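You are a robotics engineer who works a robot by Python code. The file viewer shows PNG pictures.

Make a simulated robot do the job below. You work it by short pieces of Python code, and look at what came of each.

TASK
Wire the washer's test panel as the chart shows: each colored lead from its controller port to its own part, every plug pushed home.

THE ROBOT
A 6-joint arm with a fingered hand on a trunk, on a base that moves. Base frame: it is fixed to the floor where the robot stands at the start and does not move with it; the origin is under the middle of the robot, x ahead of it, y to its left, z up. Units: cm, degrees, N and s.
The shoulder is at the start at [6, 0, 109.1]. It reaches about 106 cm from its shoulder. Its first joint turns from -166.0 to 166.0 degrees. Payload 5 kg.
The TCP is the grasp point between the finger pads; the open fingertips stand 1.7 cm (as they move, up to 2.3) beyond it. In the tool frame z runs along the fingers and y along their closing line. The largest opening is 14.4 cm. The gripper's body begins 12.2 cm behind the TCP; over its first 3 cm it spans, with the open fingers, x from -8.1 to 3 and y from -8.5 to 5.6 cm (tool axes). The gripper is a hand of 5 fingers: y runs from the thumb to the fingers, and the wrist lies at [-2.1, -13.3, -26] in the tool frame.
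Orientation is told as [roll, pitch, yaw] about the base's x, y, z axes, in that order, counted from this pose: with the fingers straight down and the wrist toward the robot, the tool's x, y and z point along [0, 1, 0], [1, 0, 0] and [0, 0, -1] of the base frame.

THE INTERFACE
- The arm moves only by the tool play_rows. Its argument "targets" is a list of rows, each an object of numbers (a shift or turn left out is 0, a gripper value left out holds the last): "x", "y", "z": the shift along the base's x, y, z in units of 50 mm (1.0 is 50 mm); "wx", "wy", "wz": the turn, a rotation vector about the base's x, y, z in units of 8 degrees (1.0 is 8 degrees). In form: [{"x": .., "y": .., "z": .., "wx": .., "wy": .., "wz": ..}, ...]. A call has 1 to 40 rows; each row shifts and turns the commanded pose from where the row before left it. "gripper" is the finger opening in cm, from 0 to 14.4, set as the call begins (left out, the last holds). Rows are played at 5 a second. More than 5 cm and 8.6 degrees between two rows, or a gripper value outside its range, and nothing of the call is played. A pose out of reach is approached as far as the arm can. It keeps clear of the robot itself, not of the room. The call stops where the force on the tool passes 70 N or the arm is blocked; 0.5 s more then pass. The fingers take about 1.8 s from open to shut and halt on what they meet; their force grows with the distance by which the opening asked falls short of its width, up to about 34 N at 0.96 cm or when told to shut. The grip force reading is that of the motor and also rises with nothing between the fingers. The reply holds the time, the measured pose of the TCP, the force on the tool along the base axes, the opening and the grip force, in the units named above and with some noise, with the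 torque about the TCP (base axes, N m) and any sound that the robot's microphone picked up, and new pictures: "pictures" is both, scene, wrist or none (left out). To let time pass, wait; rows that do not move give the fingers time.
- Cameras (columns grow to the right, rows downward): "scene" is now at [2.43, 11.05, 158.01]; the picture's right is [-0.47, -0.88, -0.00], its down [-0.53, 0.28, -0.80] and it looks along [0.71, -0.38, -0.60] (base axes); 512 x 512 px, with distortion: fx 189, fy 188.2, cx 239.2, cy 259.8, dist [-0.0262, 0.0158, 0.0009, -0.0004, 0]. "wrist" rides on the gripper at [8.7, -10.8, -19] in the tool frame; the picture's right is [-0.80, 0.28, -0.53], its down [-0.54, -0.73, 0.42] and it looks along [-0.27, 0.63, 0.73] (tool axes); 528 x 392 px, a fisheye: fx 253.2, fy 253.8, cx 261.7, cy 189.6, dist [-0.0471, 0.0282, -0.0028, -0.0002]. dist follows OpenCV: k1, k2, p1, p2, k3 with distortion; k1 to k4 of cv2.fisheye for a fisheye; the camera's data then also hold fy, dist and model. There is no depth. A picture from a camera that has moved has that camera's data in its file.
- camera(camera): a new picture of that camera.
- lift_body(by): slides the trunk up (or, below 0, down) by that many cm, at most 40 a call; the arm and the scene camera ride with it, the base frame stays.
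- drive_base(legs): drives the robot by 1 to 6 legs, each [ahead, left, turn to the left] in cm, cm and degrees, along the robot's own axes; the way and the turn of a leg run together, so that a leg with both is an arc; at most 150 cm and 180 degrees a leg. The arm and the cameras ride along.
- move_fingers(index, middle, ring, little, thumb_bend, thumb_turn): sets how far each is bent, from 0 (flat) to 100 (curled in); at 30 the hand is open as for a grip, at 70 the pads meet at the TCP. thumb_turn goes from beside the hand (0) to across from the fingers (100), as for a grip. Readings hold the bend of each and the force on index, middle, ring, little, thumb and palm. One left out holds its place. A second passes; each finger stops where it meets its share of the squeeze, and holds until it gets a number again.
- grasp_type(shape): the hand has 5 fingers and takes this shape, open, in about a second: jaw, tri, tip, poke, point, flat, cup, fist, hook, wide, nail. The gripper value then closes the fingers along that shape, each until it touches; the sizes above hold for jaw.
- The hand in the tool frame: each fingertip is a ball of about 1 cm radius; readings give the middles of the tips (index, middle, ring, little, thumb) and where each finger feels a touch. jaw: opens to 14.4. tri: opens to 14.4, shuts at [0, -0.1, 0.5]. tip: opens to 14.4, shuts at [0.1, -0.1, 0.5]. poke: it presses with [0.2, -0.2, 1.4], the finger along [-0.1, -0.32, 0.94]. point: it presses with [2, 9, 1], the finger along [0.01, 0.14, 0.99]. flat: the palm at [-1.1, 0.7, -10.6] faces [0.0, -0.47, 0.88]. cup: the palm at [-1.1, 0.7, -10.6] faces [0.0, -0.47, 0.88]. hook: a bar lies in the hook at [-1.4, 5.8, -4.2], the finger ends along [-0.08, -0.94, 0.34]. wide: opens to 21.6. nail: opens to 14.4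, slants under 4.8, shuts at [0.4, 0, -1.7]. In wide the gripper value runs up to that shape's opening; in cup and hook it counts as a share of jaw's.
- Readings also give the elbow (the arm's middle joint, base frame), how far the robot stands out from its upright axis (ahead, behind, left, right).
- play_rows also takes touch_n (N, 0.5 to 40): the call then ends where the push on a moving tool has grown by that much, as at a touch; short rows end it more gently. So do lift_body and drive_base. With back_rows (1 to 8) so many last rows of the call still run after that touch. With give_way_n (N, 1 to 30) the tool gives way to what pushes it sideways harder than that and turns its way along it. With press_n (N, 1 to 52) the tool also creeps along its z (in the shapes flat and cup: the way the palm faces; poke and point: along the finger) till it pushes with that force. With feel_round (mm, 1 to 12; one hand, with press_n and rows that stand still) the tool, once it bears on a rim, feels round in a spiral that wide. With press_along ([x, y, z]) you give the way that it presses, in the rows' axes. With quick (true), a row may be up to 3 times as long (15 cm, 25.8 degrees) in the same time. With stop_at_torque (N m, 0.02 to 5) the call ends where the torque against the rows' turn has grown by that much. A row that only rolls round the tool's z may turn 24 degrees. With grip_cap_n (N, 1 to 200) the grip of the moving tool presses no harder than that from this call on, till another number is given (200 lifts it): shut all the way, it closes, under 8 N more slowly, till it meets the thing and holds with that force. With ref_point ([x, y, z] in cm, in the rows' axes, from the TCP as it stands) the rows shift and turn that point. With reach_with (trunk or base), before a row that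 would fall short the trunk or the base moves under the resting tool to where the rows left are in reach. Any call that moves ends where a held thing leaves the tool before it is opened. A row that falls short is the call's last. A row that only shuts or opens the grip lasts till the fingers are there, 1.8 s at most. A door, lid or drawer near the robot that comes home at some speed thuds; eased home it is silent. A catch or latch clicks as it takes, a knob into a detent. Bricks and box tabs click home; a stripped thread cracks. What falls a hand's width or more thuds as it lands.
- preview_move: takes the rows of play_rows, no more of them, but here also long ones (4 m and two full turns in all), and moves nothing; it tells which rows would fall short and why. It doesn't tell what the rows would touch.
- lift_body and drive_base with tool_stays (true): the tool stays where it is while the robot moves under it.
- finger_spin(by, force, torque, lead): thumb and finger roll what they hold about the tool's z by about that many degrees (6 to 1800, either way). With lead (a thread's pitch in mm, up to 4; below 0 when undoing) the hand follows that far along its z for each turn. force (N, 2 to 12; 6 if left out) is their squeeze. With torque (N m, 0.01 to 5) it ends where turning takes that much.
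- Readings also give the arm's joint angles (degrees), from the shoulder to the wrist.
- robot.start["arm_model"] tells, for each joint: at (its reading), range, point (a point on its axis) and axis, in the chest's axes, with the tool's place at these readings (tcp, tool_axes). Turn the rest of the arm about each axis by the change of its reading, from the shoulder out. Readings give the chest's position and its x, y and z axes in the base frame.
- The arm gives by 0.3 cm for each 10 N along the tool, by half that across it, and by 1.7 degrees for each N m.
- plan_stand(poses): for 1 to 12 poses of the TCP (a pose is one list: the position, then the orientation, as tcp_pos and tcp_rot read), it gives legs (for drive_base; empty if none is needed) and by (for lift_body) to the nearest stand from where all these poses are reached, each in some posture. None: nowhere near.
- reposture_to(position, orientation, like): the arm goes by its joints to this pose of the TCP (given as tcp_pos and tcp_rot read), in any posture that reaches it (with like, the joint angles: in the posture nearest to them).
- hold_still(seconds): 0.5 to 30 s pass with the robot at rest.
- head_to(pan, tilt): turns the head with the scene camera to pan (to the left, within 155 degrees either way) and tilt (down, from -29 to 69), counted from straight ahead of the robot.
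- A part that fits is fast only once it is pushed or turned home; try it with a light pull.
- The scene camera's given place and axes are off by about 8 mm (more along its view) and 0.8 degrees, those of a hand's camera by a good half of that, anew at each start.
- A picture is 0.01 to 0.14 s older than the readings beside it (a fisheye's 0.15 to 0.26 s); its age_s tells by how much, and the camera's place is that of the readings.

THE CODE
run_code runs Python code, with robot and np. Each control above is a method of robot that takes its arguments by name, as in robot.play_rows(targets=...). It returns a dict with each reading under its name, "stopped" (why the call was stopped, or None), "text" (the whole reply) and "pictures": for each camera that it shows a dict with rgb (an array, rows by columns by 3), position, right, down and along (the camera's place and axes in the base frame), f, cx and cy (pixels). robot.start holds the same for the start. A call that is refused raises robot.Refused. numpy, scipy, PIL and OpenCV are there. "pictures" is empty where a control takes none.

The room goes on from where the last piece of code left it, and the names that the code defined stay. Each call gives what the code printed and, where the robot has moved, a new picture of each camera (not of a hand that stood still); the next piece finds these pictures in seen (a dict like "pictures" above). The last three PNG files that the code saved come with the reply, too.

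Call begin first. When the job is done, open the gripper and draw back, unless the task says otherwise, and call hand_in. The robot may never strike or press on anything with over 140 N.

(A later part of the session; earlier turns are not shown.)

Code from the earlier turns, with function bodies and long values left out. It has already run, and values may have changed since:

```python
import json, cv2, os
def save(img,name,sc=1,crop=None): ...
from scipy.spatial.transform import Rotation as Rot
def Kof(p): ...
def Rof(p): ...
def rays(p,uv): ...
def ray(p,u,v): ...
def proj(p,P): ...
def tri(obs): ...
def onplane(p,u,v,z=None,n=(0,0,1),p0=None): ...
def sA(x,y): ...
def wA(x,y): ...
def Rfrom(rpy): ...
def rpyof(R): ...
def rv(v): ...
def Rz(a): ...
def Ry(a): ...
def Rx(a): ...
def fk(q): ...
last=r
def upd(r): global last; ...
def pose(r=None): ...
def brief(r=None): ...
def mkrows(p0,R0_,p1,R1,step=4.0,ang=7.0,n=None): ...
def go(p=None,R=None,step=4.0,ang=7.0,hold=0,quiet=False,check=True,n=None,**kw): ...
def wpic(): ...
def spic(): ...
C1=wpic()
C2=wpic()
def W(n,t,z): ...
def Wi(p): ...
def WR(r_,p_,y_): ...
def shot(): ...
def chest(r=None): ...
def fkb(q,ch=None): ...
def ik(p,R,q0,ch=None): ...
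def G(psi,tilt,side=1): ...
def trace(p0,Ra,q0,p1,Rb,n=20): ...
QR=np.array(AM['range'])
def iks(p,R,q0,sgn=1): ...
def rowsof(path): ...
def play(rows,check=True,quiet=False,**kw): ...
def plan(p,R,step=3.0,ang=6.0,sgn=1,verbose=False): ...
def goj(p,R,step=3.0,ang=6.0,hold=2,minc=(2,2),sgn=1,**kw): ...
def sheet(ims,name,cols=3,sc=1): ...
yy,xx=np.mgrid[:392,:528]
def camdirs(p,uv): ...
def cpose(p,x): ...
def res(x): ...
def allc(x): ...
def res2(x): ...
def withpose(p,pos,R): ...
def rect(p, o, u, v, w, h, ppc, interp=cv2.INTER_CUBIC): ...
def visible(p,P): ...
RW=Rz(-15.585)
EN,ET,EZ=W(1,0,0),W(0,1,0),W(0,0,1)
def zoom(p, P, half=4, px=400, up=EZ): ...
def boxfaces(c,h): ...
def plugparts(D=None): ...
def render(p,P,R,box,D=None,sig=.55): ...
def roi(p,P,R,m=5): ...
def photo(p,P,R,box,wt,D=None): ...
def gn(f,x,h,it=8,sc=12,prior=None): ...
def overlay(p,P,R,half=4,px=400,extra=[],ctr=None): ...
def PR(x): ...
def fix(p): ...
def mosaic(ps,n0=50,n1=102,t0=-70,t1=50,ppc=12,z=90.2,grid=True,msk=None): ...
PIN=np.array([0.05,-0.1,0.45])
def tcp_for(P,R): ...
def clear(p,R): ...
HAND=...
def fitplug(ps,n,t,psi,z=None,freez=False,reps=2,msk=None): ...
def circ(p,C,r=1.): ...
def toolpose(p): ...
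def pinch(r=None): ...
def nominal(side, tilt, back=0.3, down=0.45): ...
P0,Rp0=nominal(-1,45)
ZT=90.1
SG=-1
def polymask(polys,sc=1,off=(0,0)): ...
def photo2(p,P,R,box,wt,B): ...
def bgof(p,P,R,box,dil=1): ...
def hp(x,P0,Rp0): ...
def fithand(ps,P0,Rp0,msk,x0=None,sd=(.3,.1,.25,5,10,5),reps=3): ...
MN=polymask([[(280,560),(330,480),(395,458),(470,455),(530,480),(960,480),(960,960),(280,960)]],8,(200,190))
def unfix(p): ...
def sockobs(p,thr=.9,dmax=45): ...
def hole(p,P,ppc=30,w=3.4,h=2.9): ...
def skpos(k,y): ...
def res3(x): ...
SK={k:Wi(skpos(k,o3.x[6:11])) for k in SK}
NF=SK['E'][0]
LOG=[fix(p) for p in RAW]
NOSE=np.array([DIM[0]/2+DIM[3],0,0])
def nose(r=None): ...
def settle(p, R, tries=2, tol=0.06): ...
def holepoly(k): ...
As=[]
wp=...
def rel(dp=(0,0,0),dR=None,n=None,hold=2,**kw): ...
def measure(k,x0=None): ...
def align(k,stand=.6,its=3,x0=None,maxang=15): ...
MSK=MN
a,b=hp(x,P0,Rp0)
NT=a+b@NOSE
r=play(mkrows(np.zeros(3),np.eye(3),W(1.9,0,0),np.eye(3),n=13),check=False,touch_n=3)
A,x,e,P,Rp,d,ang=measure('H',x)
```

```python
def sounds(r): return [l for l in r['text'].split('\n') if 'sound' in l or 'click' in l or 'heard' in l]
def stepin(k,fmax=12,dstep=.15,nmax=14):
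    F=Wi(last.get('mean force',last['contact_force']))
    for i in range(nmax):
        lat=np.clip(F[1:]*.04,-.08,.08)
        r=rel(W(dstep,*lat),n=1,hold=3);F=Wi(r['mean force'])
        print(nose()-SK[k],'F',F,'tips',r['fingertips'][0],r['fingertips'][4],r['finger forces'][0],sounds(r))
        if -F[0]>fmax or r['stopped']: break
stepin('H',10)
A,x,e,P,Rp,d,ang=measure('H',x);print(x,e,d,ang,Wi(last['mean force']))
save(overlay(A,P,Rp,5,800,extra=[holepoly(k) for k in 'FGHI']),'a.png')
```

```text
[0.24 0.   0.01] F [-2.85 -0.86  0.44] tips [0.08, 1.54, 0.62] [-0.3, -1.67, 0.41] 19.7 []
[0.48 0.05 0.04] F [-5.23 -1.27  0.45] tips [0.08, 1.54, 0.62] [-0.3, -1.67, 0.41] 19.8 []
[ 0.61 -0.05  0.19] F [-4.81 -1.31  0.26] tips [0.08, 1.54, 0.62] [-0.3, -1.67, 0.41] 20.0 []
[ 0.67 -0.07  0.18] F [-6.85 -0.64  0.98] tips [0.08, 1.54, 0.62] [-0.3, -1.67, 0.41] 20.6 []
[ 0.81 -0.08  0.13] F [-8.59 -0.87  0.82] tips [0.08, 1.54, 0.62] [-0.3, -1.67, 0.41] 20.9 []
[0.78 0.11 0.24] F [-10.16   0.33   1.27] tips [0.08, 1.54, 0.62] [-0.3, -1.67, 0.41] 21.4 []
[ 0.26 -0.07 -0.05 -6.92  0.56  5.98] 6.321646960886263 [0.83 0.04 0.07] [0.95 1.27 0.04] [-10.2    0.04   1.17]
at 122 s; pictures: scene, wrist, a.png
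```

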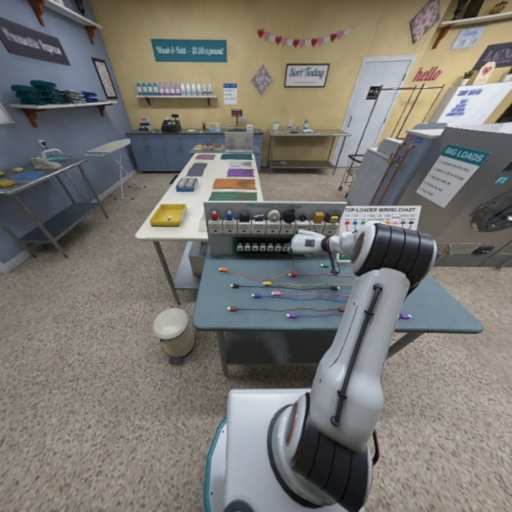

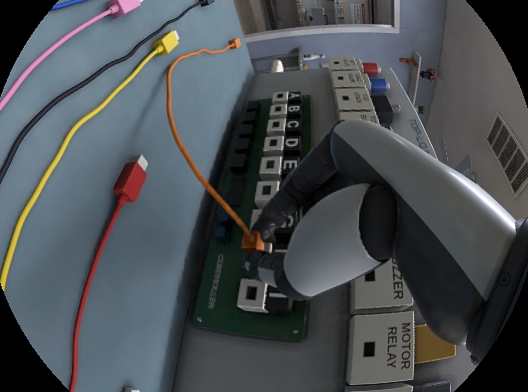

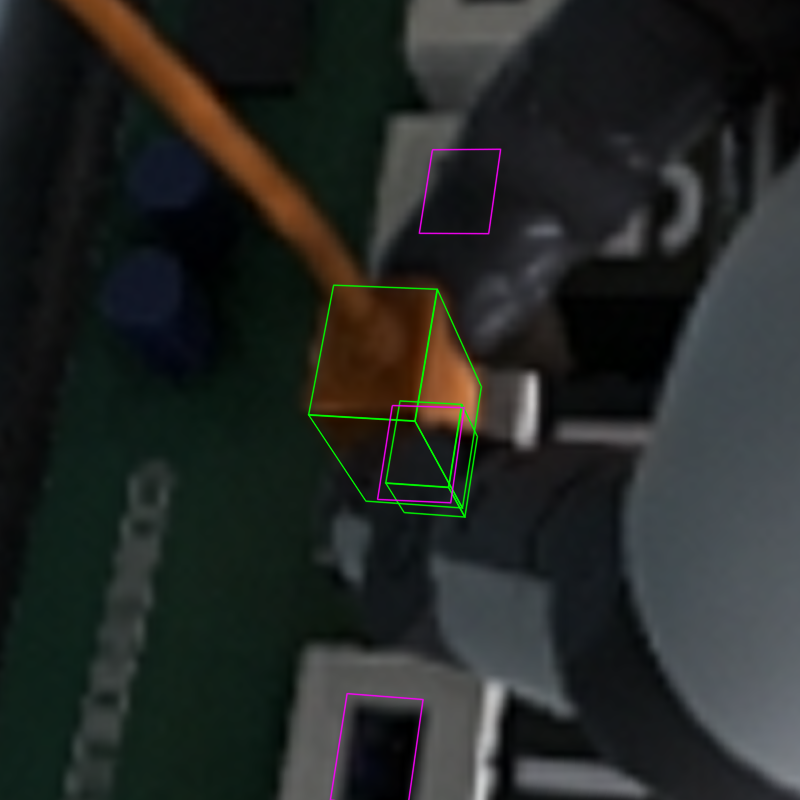

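```python
stepin('H',17,nmax=7)
A,x,e,P,Rp,d,ang=measure('H',x);print(x,e,d,ang,Wi(last['mean force']));brief()
save(overlay(A,P,Rp,5,800,extra=[holepoly(k) for k in 'FGHI']),'a.png')
```

```text
[ 0.91 -0.1   0.14] F [-12.19  -0.09   0.91] tips [0.08, 1.54, 0.62] [-0.3, -1.67, 0.41] 21.5 []
[ 1.05 -0.12  0.13] F [-9.74  0.42 -0.22] tips [0.08, 1.54, 0.62] [-0.3, -1.67, 0.41] 21.6 []
[ 1.15 -0.04  0.09] F [-10.35   0.66   0.09] tips [0.08, 1.54, 0.62] [-0.3, -1.67, 0.41] 21.6 ['heard: snap']
[ 1.2  -0.03  0.05] F [-13.93  -0.83   0.41] tips [0.07, 1.38, 0.47] [-0.34, -1.81, 0.41] 21.4 []
[ 1.27 -0.07  0.11] F [-14.73  -0.95  -0.52] tips [0.07, 1.38, 0.47] [-0.34, -1.81, 0.41] 21.2 []
[ 1.29 -0.23  0.29] F [-18.17  -0.37  -0.38] tips [0.07, 1.38, 0.47] [-0.21, -1.74, 0.34] 22.7 []
[  0.31  -0.08  -0.15 -10.05  -0.4    3.77] 5.6264524126734665 [ 1.32 -0.11 -0.02] [-2.3   0.74 -1.99] [-17.74  -0.33  -0.47]
t 128.1 pos [91.82, -23.7, 99.54] rot [-43.5, -7.8, 68.5] F [-17.18, 4.45, -0.47] M [-0.03, 0.11, 0.09] w 1.26 gf 20.4 ff [22.7, 0.0, 0.0, 0.1, 23.2, 0.0] q [26.5, 39.1, 0.0, 87.2, -86.5, -68.3, 30.3] 
   >> touch: [[0.16, 0.8, 0.53], -, -, -, [-0.09, -1.03, 0.39]]
at 128 s; pictures: scene, wrist, a.png
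```

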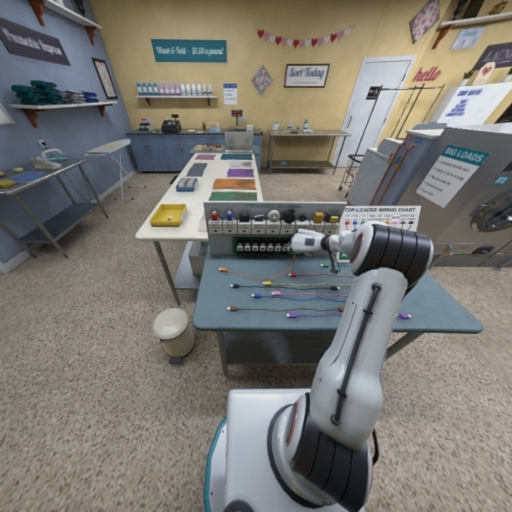

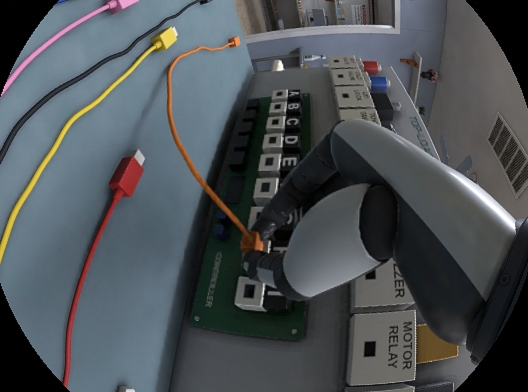

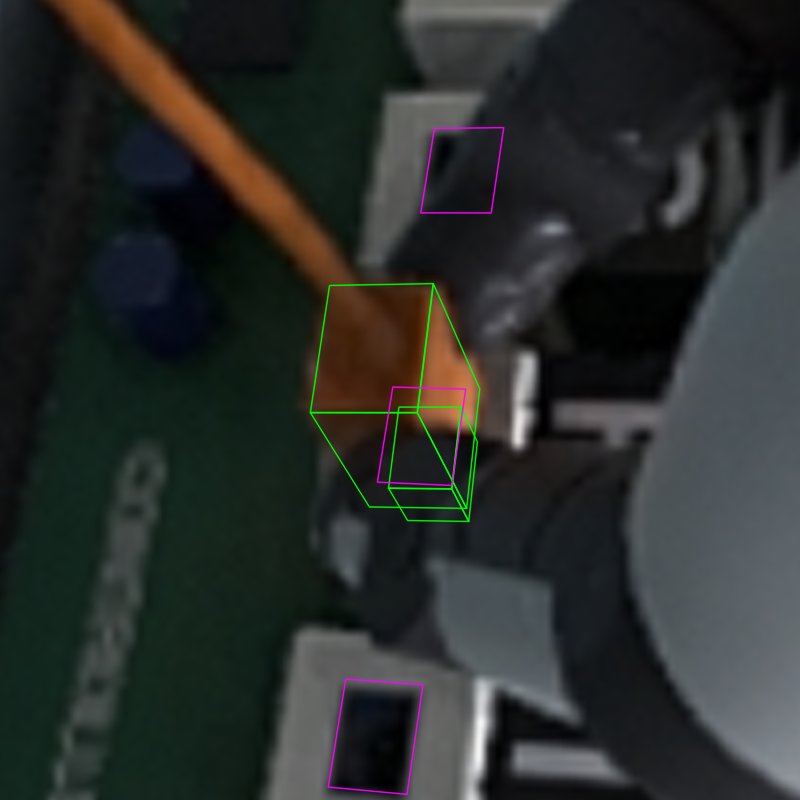

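```python
def unload(k,target=0.,n=6):
    for i in range(n):
        F=Wi(last.get('mean force',last['contact_force']))
        if abs(F[0]-target)<1.0 and np.abs(F[1:]).max()<1.5: break
        rel(W(np.clip((F[0]-target)*.03,-.4,.2),*np.clip(F[1:]*.04,-.1,.1)),n=1,hold=3)
    print('unload',nose()-SK[k],Wi(last['mean force']),sounds(last))
unload('H',2.5)
r=upd(robot.play_rows(targets=[{}]*4,gripper=2.8));brief()
rel(W(-2,0,2));rel(W(-3,0,3))
A=fix(shot());LOG.append(A);brief()
save(overlay(A,W(*SK['H'])-EN*1.4,RW,5,800,extra=[holepoly(k) for k in 'GI']),'a.png')
```

```text
unload [ 1.19 -0.12  0.2 ] [ 1.96 -1.02  0.2 ] []
t 135.6 pos [91.73, -23.5, 99.44] rot [-44.0, -7.8, 68.2] F [0.47, -0.51, -0.01] M [-0.01, -0.04, 0.0] w 2.67 gf 0.0 ff [0.1, 0.0, 0.1, 0.0, 0.0, 0.0] q [26.6, 38.3, 0.0, 88.7, -85.6, -67.9, 28.8] 
t 139.0 pos [86.88, -22.11, 104.43] rot [-44.0, -7.8, 68.2] F [0.04, -0.08, 0.06] M [-0.02, -0.01, 0.01] w 2.67 gf 0.1 ff [0.0, 0.0, 0.0, 0.0, 0.0, 0.0] q [28.9, 28.0, 0.0, 97.6, -86.7, -70.6, 30.8]
at 139 s; pictures: scene, wrist, a.png
```

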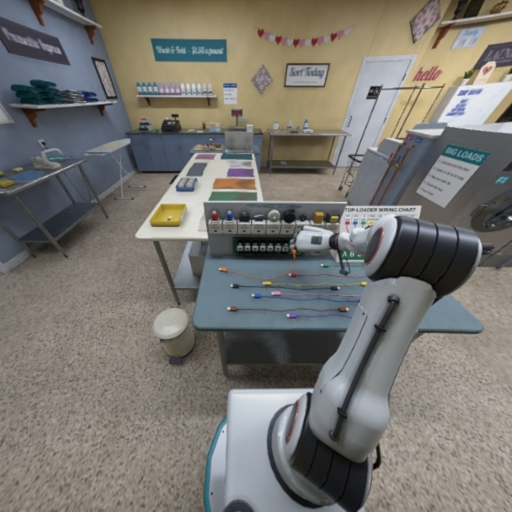

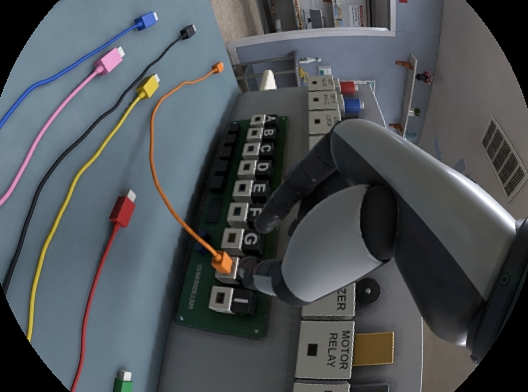

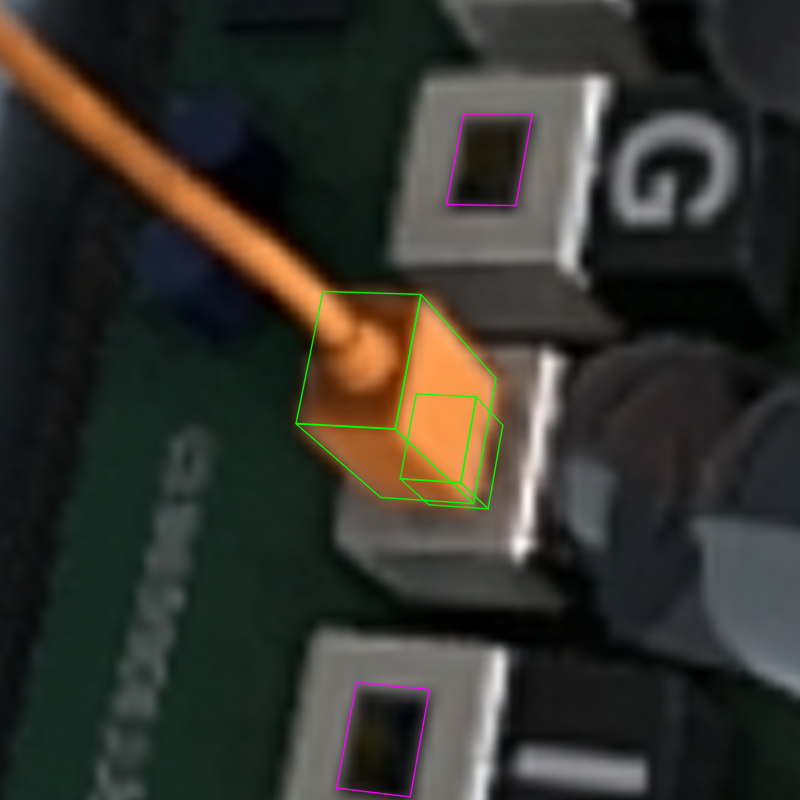

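```python
def plan(p,R,step=3.0,ang=6.0,sgn=1,verbose=False,minc=(2.5,2)):
    p=np.array(p,float);p0,Ra=pose();q0,_=ik(p0,Ra,last['joint angles'])
    n=max(2,int(np.ceil(max(np.linalg.norm(p-p0)/step,np.degrees(Rot.from_matrix(R@Ra.T).magnitude())/ang))))
    q1=iks(p,R,q0,sgn)
    if q1 is None: raise RuntimeError('no ik')
    w=Rot.from_matrix(R@Ra.T).as_rotvec()
    c0,c1=np.array(clear(p0,Ra)),np.array(clear(p,R));lim=np.minimum(minc,np.minimum(c0,c1)-.3)
    def ok(path):
        c=np.array([clear(*x) for x in path])
        if (c.min(0)<lim).any(): return False
        q=q0;qs=[q0]
        for P,Q in path[1:]:
            q,e=ik(P,Q,q);qs.append(q)
            if e>.1: return False
        qs=np.array(qs)
        return np.abs(qs[-1]-q1).max()<2 and (qs[:,5]*sgn).min()>=min(10,abs(q0[5])-1,abs(q1[5])-1) and np.abs(np.diff(qs,axis=0)).max()<25 and (qs>=QR[:,0]-1e-6).all() and (qs<=QR[:,1]+1e-6).all()
    path=[(p0+(p-p0)*i/n,Rot.from_rotvec(w*i/n).as_matrix()@Ra) for i in range(n+1)];kind='lin'
    if not ok(path):
        n=max(n,int(np.abs(q1-q0).max()/8)+1);S_=np.arange(n+1)/n
        J=[fkb(q0+(q1-q0)*u) for u in S_];found=False
        lin=[Rot.from_rotvec(w*u).as_matrix()@Ra for u in S_]
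        for lift,back in ((0,0),(3,0),(3,3),(6,0),(6,4),(10,5)):
            for kind,Rs in (('lin',lin),('hyb',[j[0] for j in J])):
                path=[(p0+(p-p0)*u+(EZ*lift-EN*back)*np.sin(np.pi*u),Q) for u,Q in zip(S_,Rs)]
                if ok(path): found=True;kind+=' %s %s'%(lift,back);break
            if found: break
        if not found:
            path=[(j[1],j[0]) for j in J];kind='joint'
            if not ok(path): raise RuntimeError('no path; joint clear %s'%np.array([clear(*x) for x in path]).min(0))
    c=np.array([clear(*x) for x in path])
    if verbose or kind!='lin': print(kind,n,'clear',c.min(0),'q1',q1.round())
    return path,c
def goj(p,R,step=3.0,ang=6.0,hold=2,endc=(0,0),**kw):
    path,c=plan(p,R,step,ang,SG)
    if (c[-1]<endc).any(): raise RuntimeError('end clearance %s'%c[-1])
    return play(rowsof(path)+[{}]*hold,**kw)
def posture(sg):
    global SG
    if sg==SG: return
    p,R=pose()
    mid=G(-90,30,-1) if SG==-1 else WR(0,0,0)
    goj(W(68,5,116),mid,quiet=True)
    R=G(-90,35,-1) if sg==-1 else WR(0,0,0);p=W(68,3,116);q=iks(p,R,last['joint angles'],sg)
    r=upd(robot.reposture_to(position=[float(a) for a in p],orientation=[float(a) for a in rpyof(R)],like=[float(a) for a in q]));brief();SG=sg
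rel(W(-6,0,5))
posture(1)
def survey(ts=(24,2,-22),n=78,z=111):
    ps=[]
    for t in ts:
        goj(W(n,t,z),WR(0,10,0),quiet=True);ps.append(fix(shot()))
    return ps
SV=survey();save(mosaic(SV,z=90.4),'a.png')
print([Wi(tri([(fix(C1),*a),(fix(C2),*b)])[0]) for a,b in(((190,83),(71,27)),((111,217),(27,185)))])
```

```text
hyb 0 0 30 clear [ 3.02 11.88] q1 [  -3.  -18.    0.  127.  150.  -47. -149.]
t 153.2 pos [66.18, -15.53, 115.98] rot [0.3, 0.1, -15.5] F [-0.5, -0.5, 0.5] M [0.02, 0.03, 0.03] w 2.64 gf 0.0 ff [0.0, 0.1, 0.0, 0.0, 0.0, 0.0] q [23.2, -15.0, 0.0, 120.4, 7.8, 48.5, -46.3] 
[array([109.87, -22.72, 116.12]), array([100.63, -21.89,  83.55])]
at 163 s; pictures: scene, wrist, a.png
```

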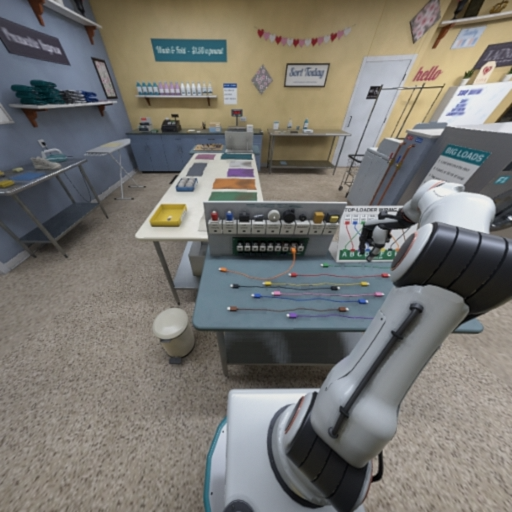

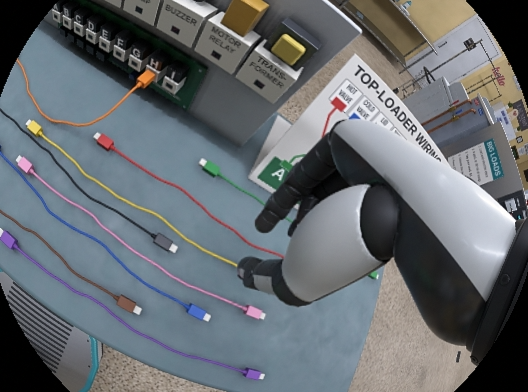

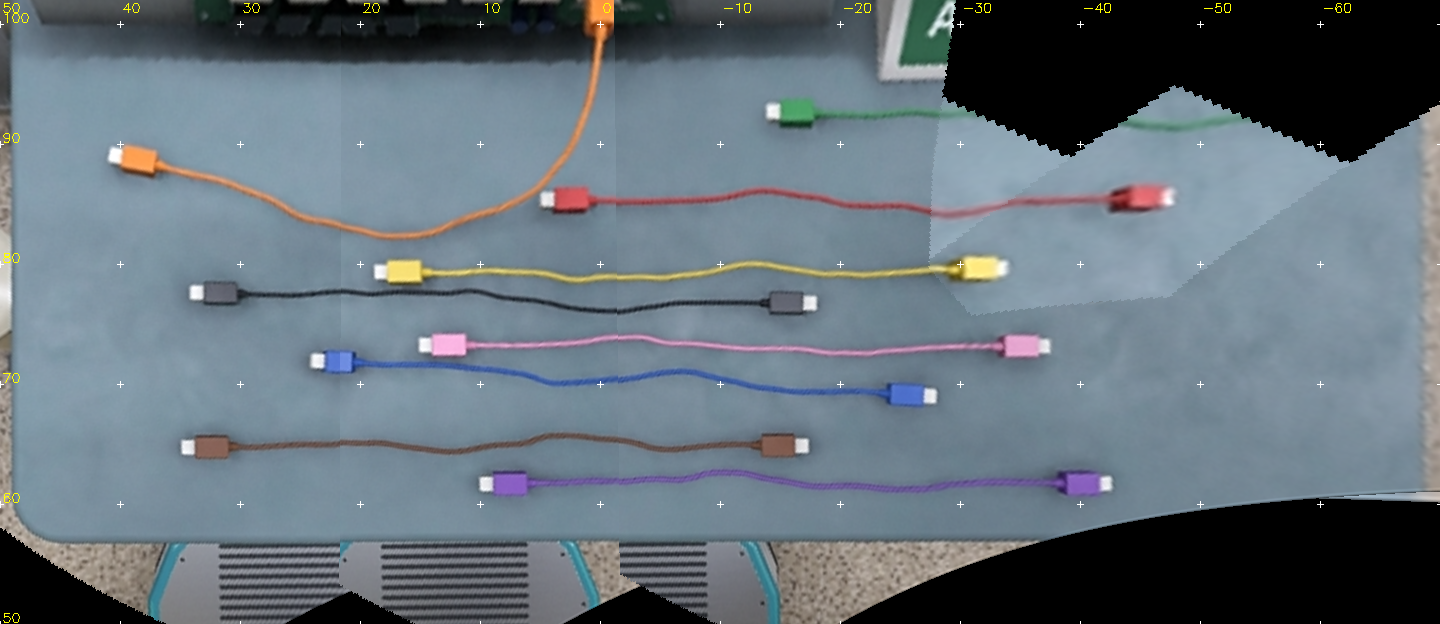

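```python
for a,b in(((190,83),(354,50)),((111,217),(250,176))):
    X,e=tri([(fix(C1),*a),(SV[2],*b)]);print(Wi(X),e)
x,e=fitplug([SV[2],SV[1]],92.7,-16.4,90,freez=True);print(x,e)
x,e=fitplug([SV[0],SV[1]],79.3,16.2,90,freez=True);print(x,e)
x,e=fitplug([SV[2],SV[1]],85.3,2.4,90,freez=True);print(x,e)
R=G(74,28,1);p=tcp_for(W(92.5,-16.7,91.2),R);print(Wi(HAND@R.T+p),iks(p,R,last['joint angles']))
```

```text
[111.06 -22.63 116.3 ] [0.4718021724630625, 0.5007779114356815]
[ 95.62 -23.51  90.64] [0.45892277635624457, 0.4951005173919968]
[ 92.39 -16.37  90.54  89.42] 6.048905691911637
[79.15 16.16 90.79 90.13] 18.76724236880361
[85.28  2.47 90.14 90.12] 13.977501528589679
[[ 94.8  -17.38  91.13]
 [ 90.38 -16.11  91.13]
 [ 97.76 -19.75 101.12]
 [ 86.29 -16.95 102.  ]
 [ 93.78 -27.11  93.71]
 [ 95.03 -29.28  96.98]
 [ 91.73 -30.63  99.2 ]
 [ 83.65 -29.78 101.85]
 [ 95.43 -21.35  93.73]
 [ 82.29 -12.75 113.75]
 [ 78.8  -14.05 112.58]
 [ 83.86 -14.53 110.81]
 [ 80.69 -14.71 117.05]
 [ 75.89 -26.74 113.59]
 [ 74.72 -31.91 110.77]
 [ 77.64 -21.73 116.41]
 [ 70.41 -25.17 113.59]] [ 38.23  53.31   0.    68.72  43.72  49.8  -63.22]
at 163 s; pictures: none, as the robot has not moved
```

```python
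ZP=90.65
def clear(p,R):
    P=Wi(HAND@R.T+p); zt=(P[:,2]-ZT).min()
    m=(P[:,2]<127)&(P[:,1]<50)&(P[:,1]>-21)
    face=np.where((P[:,2]<106.5)&((P[:,1]<-5)|(P[:,1]>33)),100,NF)
    nn=(face-P[:,0])[m].min() if m.any() else 99
    m=(P[:,2]<118)&(P[:,1]<-21)&(P[:,1]>-68)
    nc=(95.5+(P[m,2]-90.3)*.55-P[m,0]).min() if m.any() else 99
    return zt,min(nn,nc)
MO=polymask([[(251,228),(254,212),(283,173),(305,148),(326,133),(335,118),(365,112),(528,205),(528,392),(465,360),(425,345),(390,275),(310,312),(270,295),(243,288),(234,268),(239,252),(258,251),(280,253),(286,228),(275,232),(265,238)]])
MO[np.hypot(xx-261.7,yy-189.6)>262]=0;MO[MO<250]=0
BACK=.3
def gpoint(x,z): return W(x[0]-BACK*np.cos(np.radians(x[3])),x[1]-BACK*np.sin(np.radians(x[3])),z)
def hover(n,t,psi,side,tilt,h=4.5,dpsi=0,op=2.8,off=(0,0)):
    x=np.array([n,t,ZP,psi]);R=G(psi+dpsi,tilt,side)
    goj(tcp_for(gpoint(x,91.2+h)+W(*off,0),R),R,hold=3,gripper=op,quiet=True)
    A=fix(shot());x,e=fitplug([A],n,t,psi,msk=MO,reps=3);print('plug',x,e,'q',last['joint angles'])
    return A,x
goj(tcp_for(W(86,-14,100),G(74,28,1)),G(74,28,1))
A,xp=hover(92.4,-16.4,89.5,1,28,h=3.5,dpsi=-15)
sheet([overlay(A,*PR(xp),5,600),cv2.resize(A['rgb'][:,68:460],(600,600))],'a.png',2)
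```

```text
t 165.0 pos [79.15, -36.81, 100.42] rot [27.6, -0.1, -31.6] F [0.27, -0.47, -0.5] M [-0.02, -0.04, 0.02] w 2.64 gf 0.1 ff [0.0, 0.0, 0.0, 0.1, 0.0, 0.0] q [39.8, 35.1, 0.0, 86.7, 43.1, 51.0, -64.5] 
plug [ 92.51 -16.27  90.65  91.74] 7.4190855070391954 q [38.5, 49.9, 0.0, 69.6, 41.0, 52.2, -61.5]
at 167 s; pictures: scene, wrist, a.png
```

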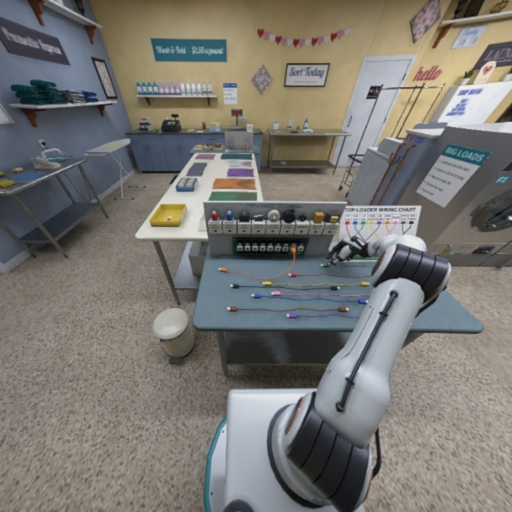

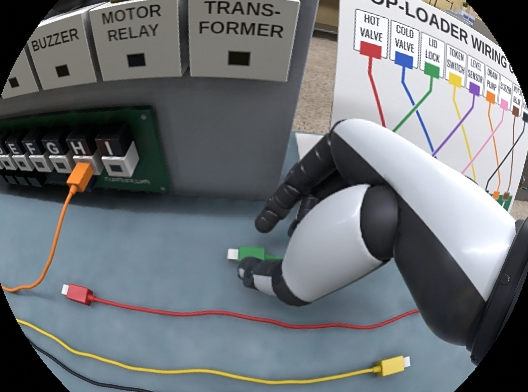

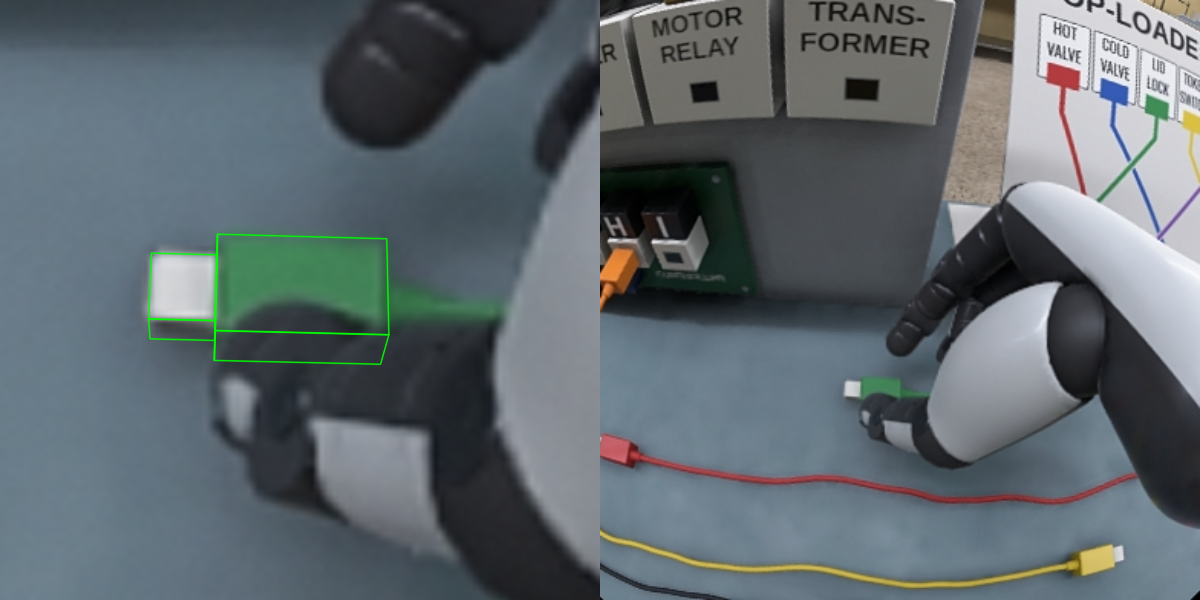

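```python
def down(xp,side,tilt,dpsi=0):
    R=G(xp[3]+dpsi,tilt,side)
    go(tcp_for(gpoint(xp,92.9),R),R,step=1.5,ang=3,hold=3,quiet=True)
    d=gpoint(xp,92.9)-W(*pinch())
    if np.hypot(*d[:2])>.12: rel([d[0],d[1],0])
    r=play(mkrows(np.zeros(3),np.eye(3),[0,0,90.4-pinch()[2]],np.eye(3),n=14),check=False,quiet=True,touch_n=2.5) 
    r=upd(robot.hold_still(seconds=.5));print('down',pinch(),'want',Wi(gpoint(xp,91.2)),'F',Wi(r['mean force']),r['moment'],r['finger forces'],r['fingertips'][0],r['fingertips'][4])
def close(cap=20):
    r=upd(robot.play_rows(targets=[{}]*5,gripper=0,grip_cap_n=cap));print('closed',pinch(),r['width'],r['finger forces'],r.get('touch'),Wi(r['mean force']))
def lift(h=4):
    r=upd(robot.play_rows(targets=[{'z':.16}]*int(round(h/.8))+[{}]*2));print('lifted',pinch(),r['width'],r['finger forces'],r.get('touch'),r['fingertips'][0],r['fingertips'][4],r['stopped'])
xp[3]=90.5
down(xp,1,28,-15);A3=fix(shot())
sheet([overlay(A3,*PR(xp),4,600)],'a.png',1)
```

```text
t 170.4 pos [84.75, -41.08, 91.81] rot [28.1, 0.2, -30.4] F [-0.5, 0.2, 1.7] M [0.01, 0.03, 0.03] w 2.66 gf 0.1 ff [0.0, 0.0, 0.0, 0.1, 1.1, 0.1] q [38.2, 53.6, 0.0, 67.6, 42.3, 51.7, -63.4] STOP:stopped in row 10: the force on the tool changed by as much as was asked; the commanded pose now lies on the row's line, as far along as the tool got
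   >> touch: [-, -, -, -, [-0.85, -2.85, 1.67]]
   >> stopped in row 10: the force on the tool changed by as much as was asked; the commanded pose now lies on the row's line, as far along as the tool got
down [ 92.64 -16.53  91.44] want [ 92.51 -16.57  91.2 ] F [-0.08 -0.16  0.61] [-0.01, 0.01, 0.01] [0.0, 0.1, 0.1, 0.0, 1.0, 0.0] [0.01, 2.39, 0.55] [-0.05, -2.55, 0.37]
at 171 s; pictures: scene, wrist, a.png
```

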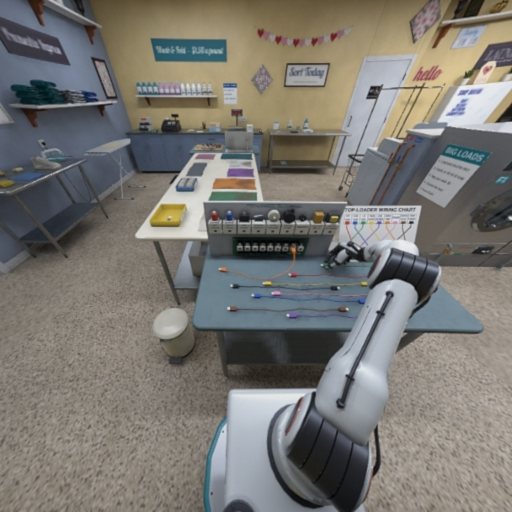

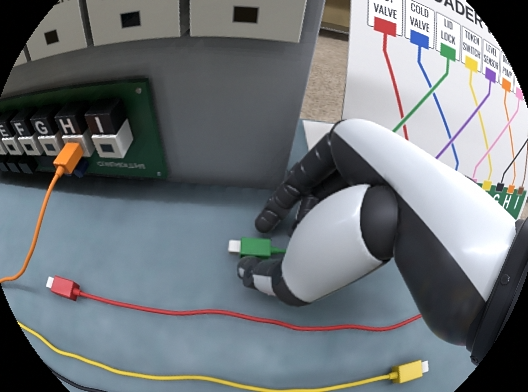

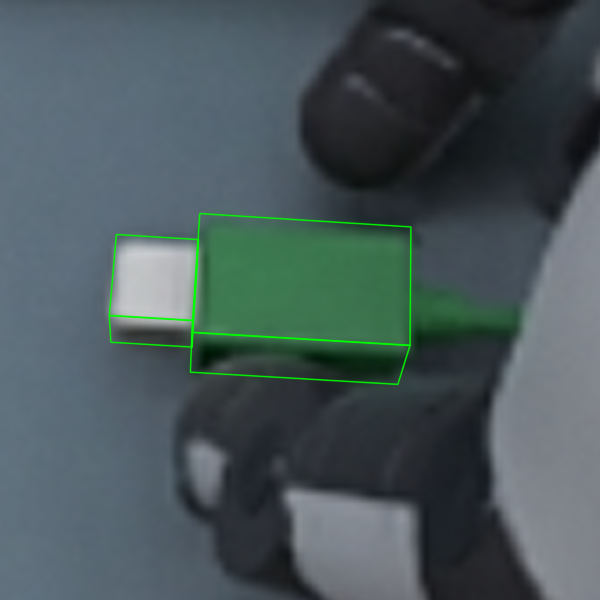

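```python
r=upd(robot.play_rows(targets=[{}]*6,press_n=4,press_along=[0,0,-1]));brief();print(pinch(),r['fingertips'][0],r['fingertips'][4])
close();A4=fix(shot())
lift(2.4);A5=fix(shot())
P0,Rp0=nominal(1,28)
tp,tR=toolpose(A5)
sheet([overlay(A4,*PR(xp),4,600),overlay(A5,tp+tR@P0,tR@Rp0,4,600)],'a.png',2)
save(A5['rgb'],'b.png',8,(200,190,320,310))
```

```text
t 173.1 pos [84.76, -41.1, 91.76] rot [28.1, 0.2, -30.4] F [-0.26, -0.36, 3.17] M [0.08, 0.07, 0.0] w 2.98 gf 0.1 ff [0.1, 0.0, 0.0, 0.0, 3.7, 0.0] q [38.2, 53.7, 0.0, 67.5, 42.3, 51.6, -63.3] 
   >> touch: [-, -, -, -, [-0.75, -2.75, 1.71]]
[ 92.65 -16.54  91.39] [-0.05, 2.35, 0.48] [0.02, -2.57, 0.37]
closed [ 92.57 -16.62  91.37] 1.26 [18.8, 0.1, 0.0, 0.1, 22.3, 0.0] [[-0.01, 0.81, 0.52], None, None, None, [0.11, -1.17, 0.7]] [-0.84 -0.13  4.25]
lifted [ 92.85 -16.54  93.61] 1.2 [8.4, 0.0, 0.0, 0.0, 8.4, 0.0] [[0.09, 0.86, 0.54], None, None, None, [0.08, -0.89, 0.52]] [0.09, 1.61, 0.59] [0.08, -1.84, 0.47] None
at 177 s; pictures: scene, wrist, a.png, b.png
```

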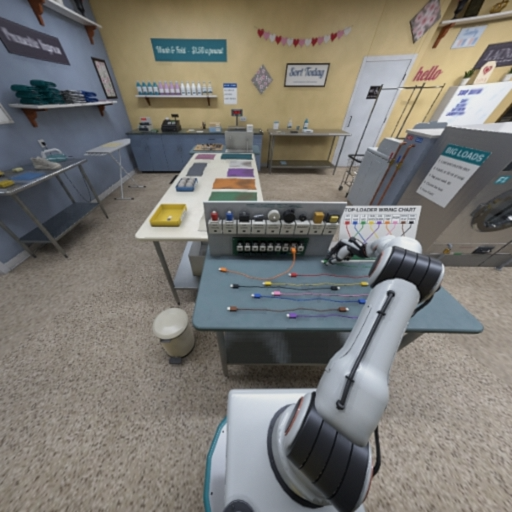

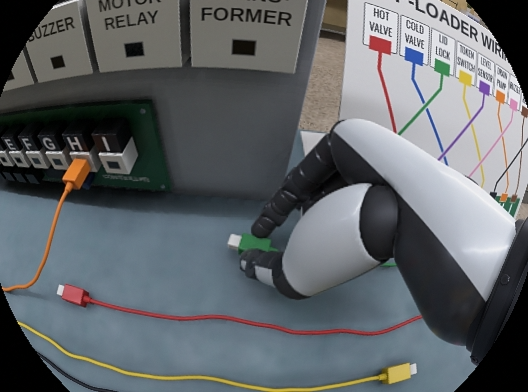

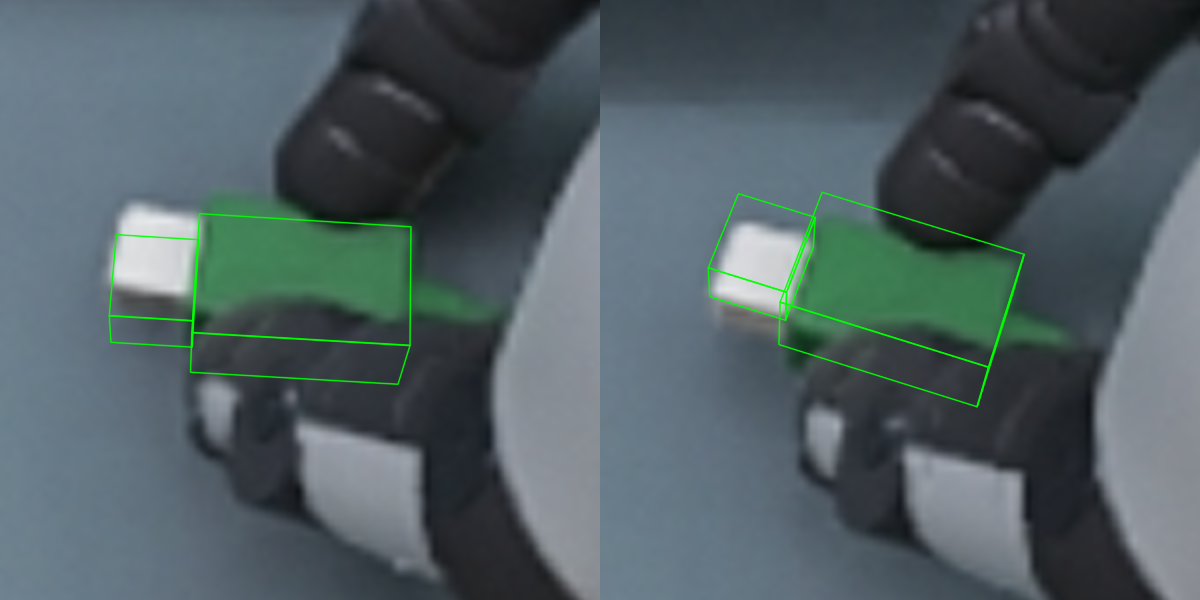

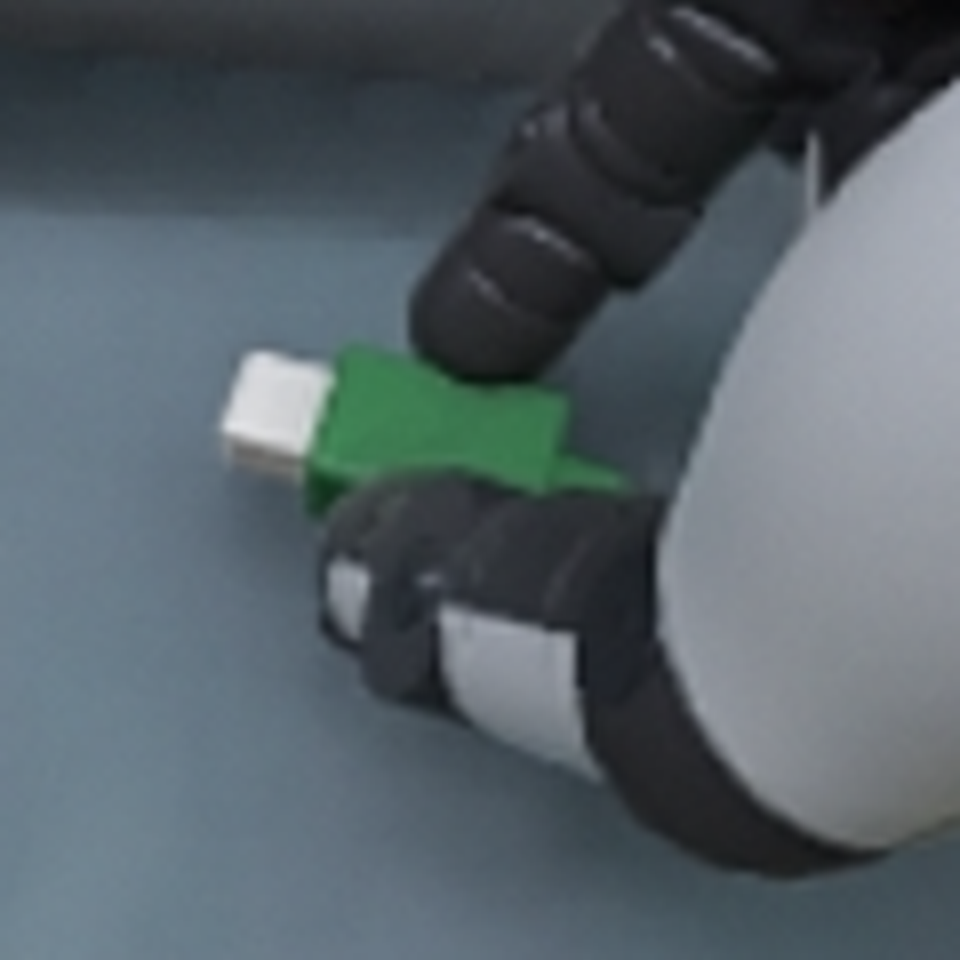

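```python
MP=polymask([[(305,560),(330,490),(400,458),(470,455),(540,478),(650,480),(690,330),(960,50),(960,960),(305,960)],[(395,320),(415,365),(460,392),(520,392),(580,350),(720,210),(800,130),(800,0),(620,0),(480,190),(420,260)]],8,(200,190))
def tipprior(A,P0,Rp0):
    a,b=A['tips'][0],A['tips'][4];d=Rp0.T@(a-b);d*=np.sign(d[1]);m=Rp0.T@((a+b)/2-PIN)
    return np.array([m[0],m[1],m[2]-.15,np.degrees(d[2]/d[1]),0,-np.degrees(d[0]/d[1])])
def fithand(ps,P0,Rp0,msk,x0=None,sd=(.3,.03,.15,2.5,8,1.5),reps=3):
    pr=np.mean([tipprior(p,P0,Rp0) for p in ps],0)
    x=pr.copy() if x0 is None else np.array(x0,float)
    def wp(p,x):
        tp,tR=toolpose(p);a,b=hp(x,P0,Rp0);return tp+tR@a,tR@b
    for rep in range(reps):
        Bx=[roi(p,*wp(p,x),m=6) for p in ps];Wt=[(msk[b[1]:b[3],b[0]:b[2]]>200)*1. for b in Bx];Bg=[bgof(p,*wp(p,x),b) for p,b in zip(ps,Bx)]
        x,e=gn(lambda x:np.concatenate([photo2(p,*wp(p,x),b,w,g) for p,b,w,g in zip(ps,Bx,Wt,Bg)]),x,[.04,.04,.04,2,2,2],6,prior=(pr,sd))
    return x,e,wp
MSK=MP
x,e,wp=fithand([A5],P0,Rp0,MSK);print(tipprior(A5,P0,Rp0),x,e)
im1=overlay(A5,*wp(A5,x),3,600)
def carry(pts,side,tilt,step=2.0,ang=4,**kw):
    for n,t,z,psi in pts:
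        R=G(psi,tilt,side);r=goj(tcp_for(W(n,t,z),R),R,step=step,ang=ang,hold=0,quiet=True,**kw)
        print('carry',pinch(),r['width'],r['finger forces'][0],Wi(r['contact_force']),r['joint angles'])
        if r['stopped'] or r['width']<.6: raise RuntimeError('lost/stopped')
carry([(84,-12,96,85),(80,8,102,85),(82,24,102,45),(89,29.9,99.2,0)],1,28)
A,x,e,P,Rp,d,ang=measure('A',x);print(tipprior(A,P0,Rp0),x,e,d,ang)
sheet([im1,overlay(A,P,Rp,3,600)],'a.png',2)
```

```text
[ 0.07  0.02 -0.2   1.68  0.    1.08] [-0.07  0.04 -0.37  1.05  2.23  3.32] 3.4180171741098855
carry [ 83.85 -11.77  95.86] 1.14 9.4 [ 0.48 -0.59 -0.8 ] [40.4, 39.7, 0.0, 85.4, 41.6, 59.3, -78.0]
carry [ 80.05   8.05 102.01] 1.18 8.4 [ 0.49 -1.01 -1.  ] [24.8, 15.4, 0.0, 113.4, 52.7, 44.0, -69.5]
hyb 0 0 25 clear [11.02  7.56] q1 [-12.   7.   0. 125. -78.  22. 126.]
carry [ 81.99  24.02 102.07] 1.24 9.2 [-0.66 -0.6  -0.1 ] [-12.3, 6.6, 0.0, 124.7, -76.6, 23.0, 124.9]
carry [89.08 29.76 99.38] 1.35 9.1 [0.22 0.69 0.4 ] [-27.9, 34.6, 0.0, 88.6, -73.0, 76.8, 132.8]
[ 0.17 -0.01 -0.13  4.2   0.   -2.16] [ 0.08 -0.04 -0.39  5.26  0.22 -1.17] 6.384137883637965 [-4.8  -0.17 -0.02] [ 5.25  0.36 -1.  ]
at 193 s; pictures: scene, wrist, a.png
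```

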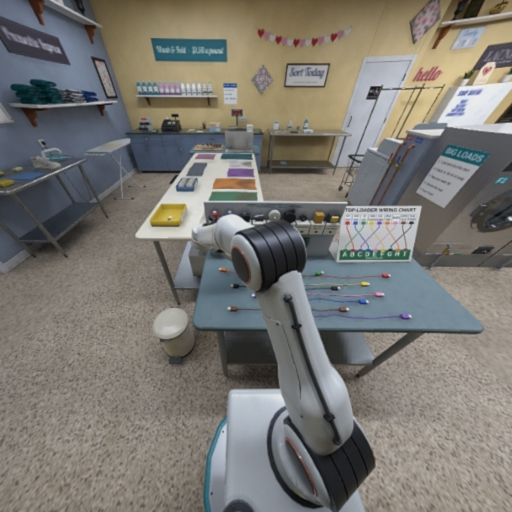

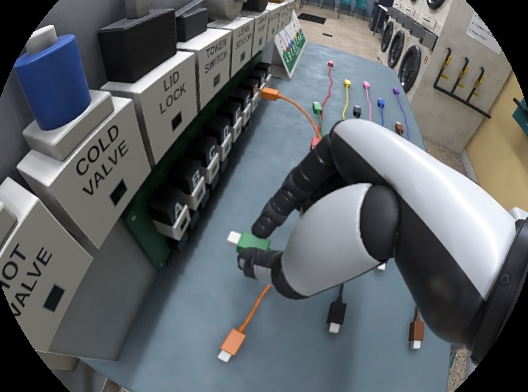

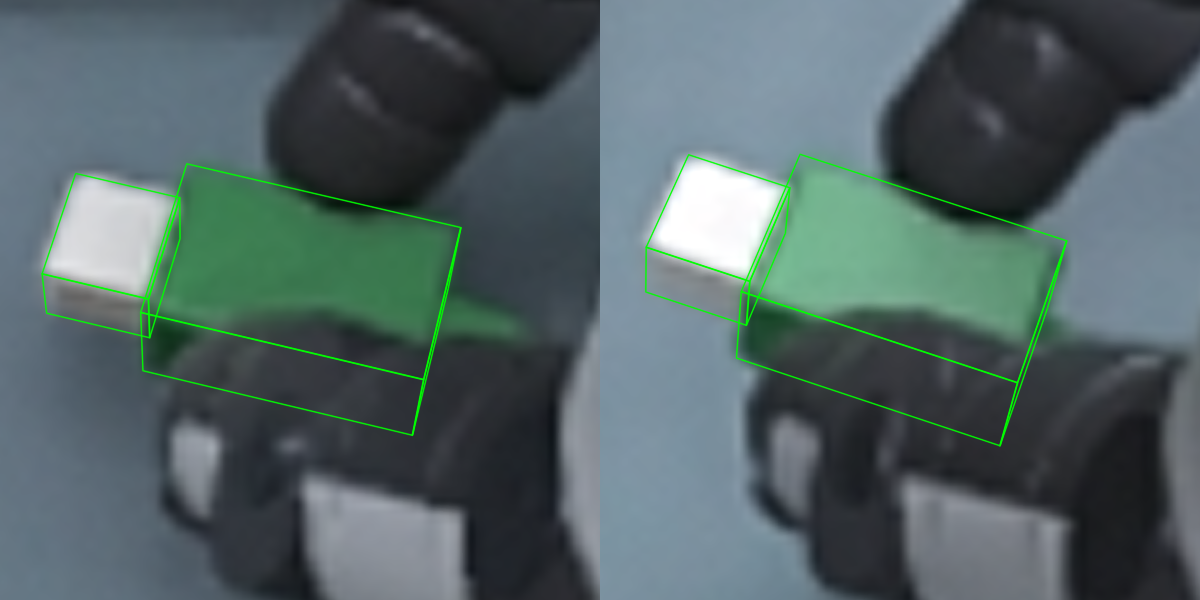

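```python
def approach(k,x,stand=.7):
    global NT
    A,x,e,P,Rp,d,ang=measure(k,x)
    dR=RW@Rp.T;tp,tR=toolpose(A);N=P+Rp@NOSE
    if np.abs(ang).max()>15: raise RuntimeError('angle %s'%ang)
    pn=W(*(SK[k]-[1.5,0,0]))+dR@(tp-N);print('clear at home',np.round(clear(pn+EN*2.7,dR@tR),1))
    rel(pn-tp,dR,hold=2)
    A,x,P,Rp=align(k,stand,x0=x,its=2)
    a,b=hp(x,P0,Rp0);NT=a+b@NOSE
    return A,x,P,Rp
def touchin(k,x):
    r=play(mkrows(np.zeros(3),np.eye(3),W(1.7,0,0),np.eye(3),n=12),check=False,quiet=True,touch_n=3)
    A,x,e,P,Rp,d,ang=measure(k,x);print('touch: kin',nose()-SK[k],'vis',d,ang,'inhand',x,round(e,1),'F',Wi(last['mean force']),'M',Wi(last['moment']))
    return A,x,P,Rp,d
A,x,P,Rp=approach('A',x);im1=overlay(A,P,Rp,4,600,extra=[holepoly(k) for k in 'AB'])
A,x,P,Rp,d=touchin('A',x)
sheet([im1,overlay(A,P,Rp,4,600,extra=[holepoly(k) for k in 'AB'])],'a.png',2)
```

```text
clear at home [8.9 1. ]
inhand [ 0.   -0.   -0.45  3.    0.94  1.71] 5.5 nose [-1.5   0.24 -0.04] ang [-2.1   0.59  3.24] tips [0.09 1.61 0.59] [ 0.05 -1.8   0.41]
inhand [ 0.04  0.01 -0.39  2.9   1.2   2.71] 7.2 nose [-0.69 -0.05 -0.06] ang [0.03 0.51 0.82] tips [0.21 1.61 0.51] [ 0.05 -1.8   0.41]
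t 200.0 pos [98.62, 3.5, 99.77] rot [28.7, -2.8, -107.4] F [-0.7, -0.2, -0.5] M [-0.02, 0.06, -0.01] w 1.31 gf 15.0 ff [13.9, 0.0, 0.0, 0.0, 13.9, 0.1] q [-26.8, 43.8, 0.0, 74.3, -76.1, 83.6, 126.9] STOP:stopped in row 10: the force on the tool changed by as much as was asked; the commanded pose now lies on the row's line, as far along as the tool got
   >> touch: [[0.16, 0.77, 0.54], -, -, -, [0.15, -0.91, 0.57]]
   >> stopped in row 10: the force on the tool changed by as much as was asked; the commanded pose now lies on the row's line, as far along as the tool got
touch: kin [0.47 0.08 0.18] vis [ 0.35 -0.09 -0.1 ] [1.17 1.05 0.83] inhand [ 0.01  0.01 -0.64  4.17  1.77  2.69] 15.2 F [-1.74 -0.23 -0.57] M [-0.02 -0.01  0.04]
at 200 s; pictures: scene, wrist, a.png
```

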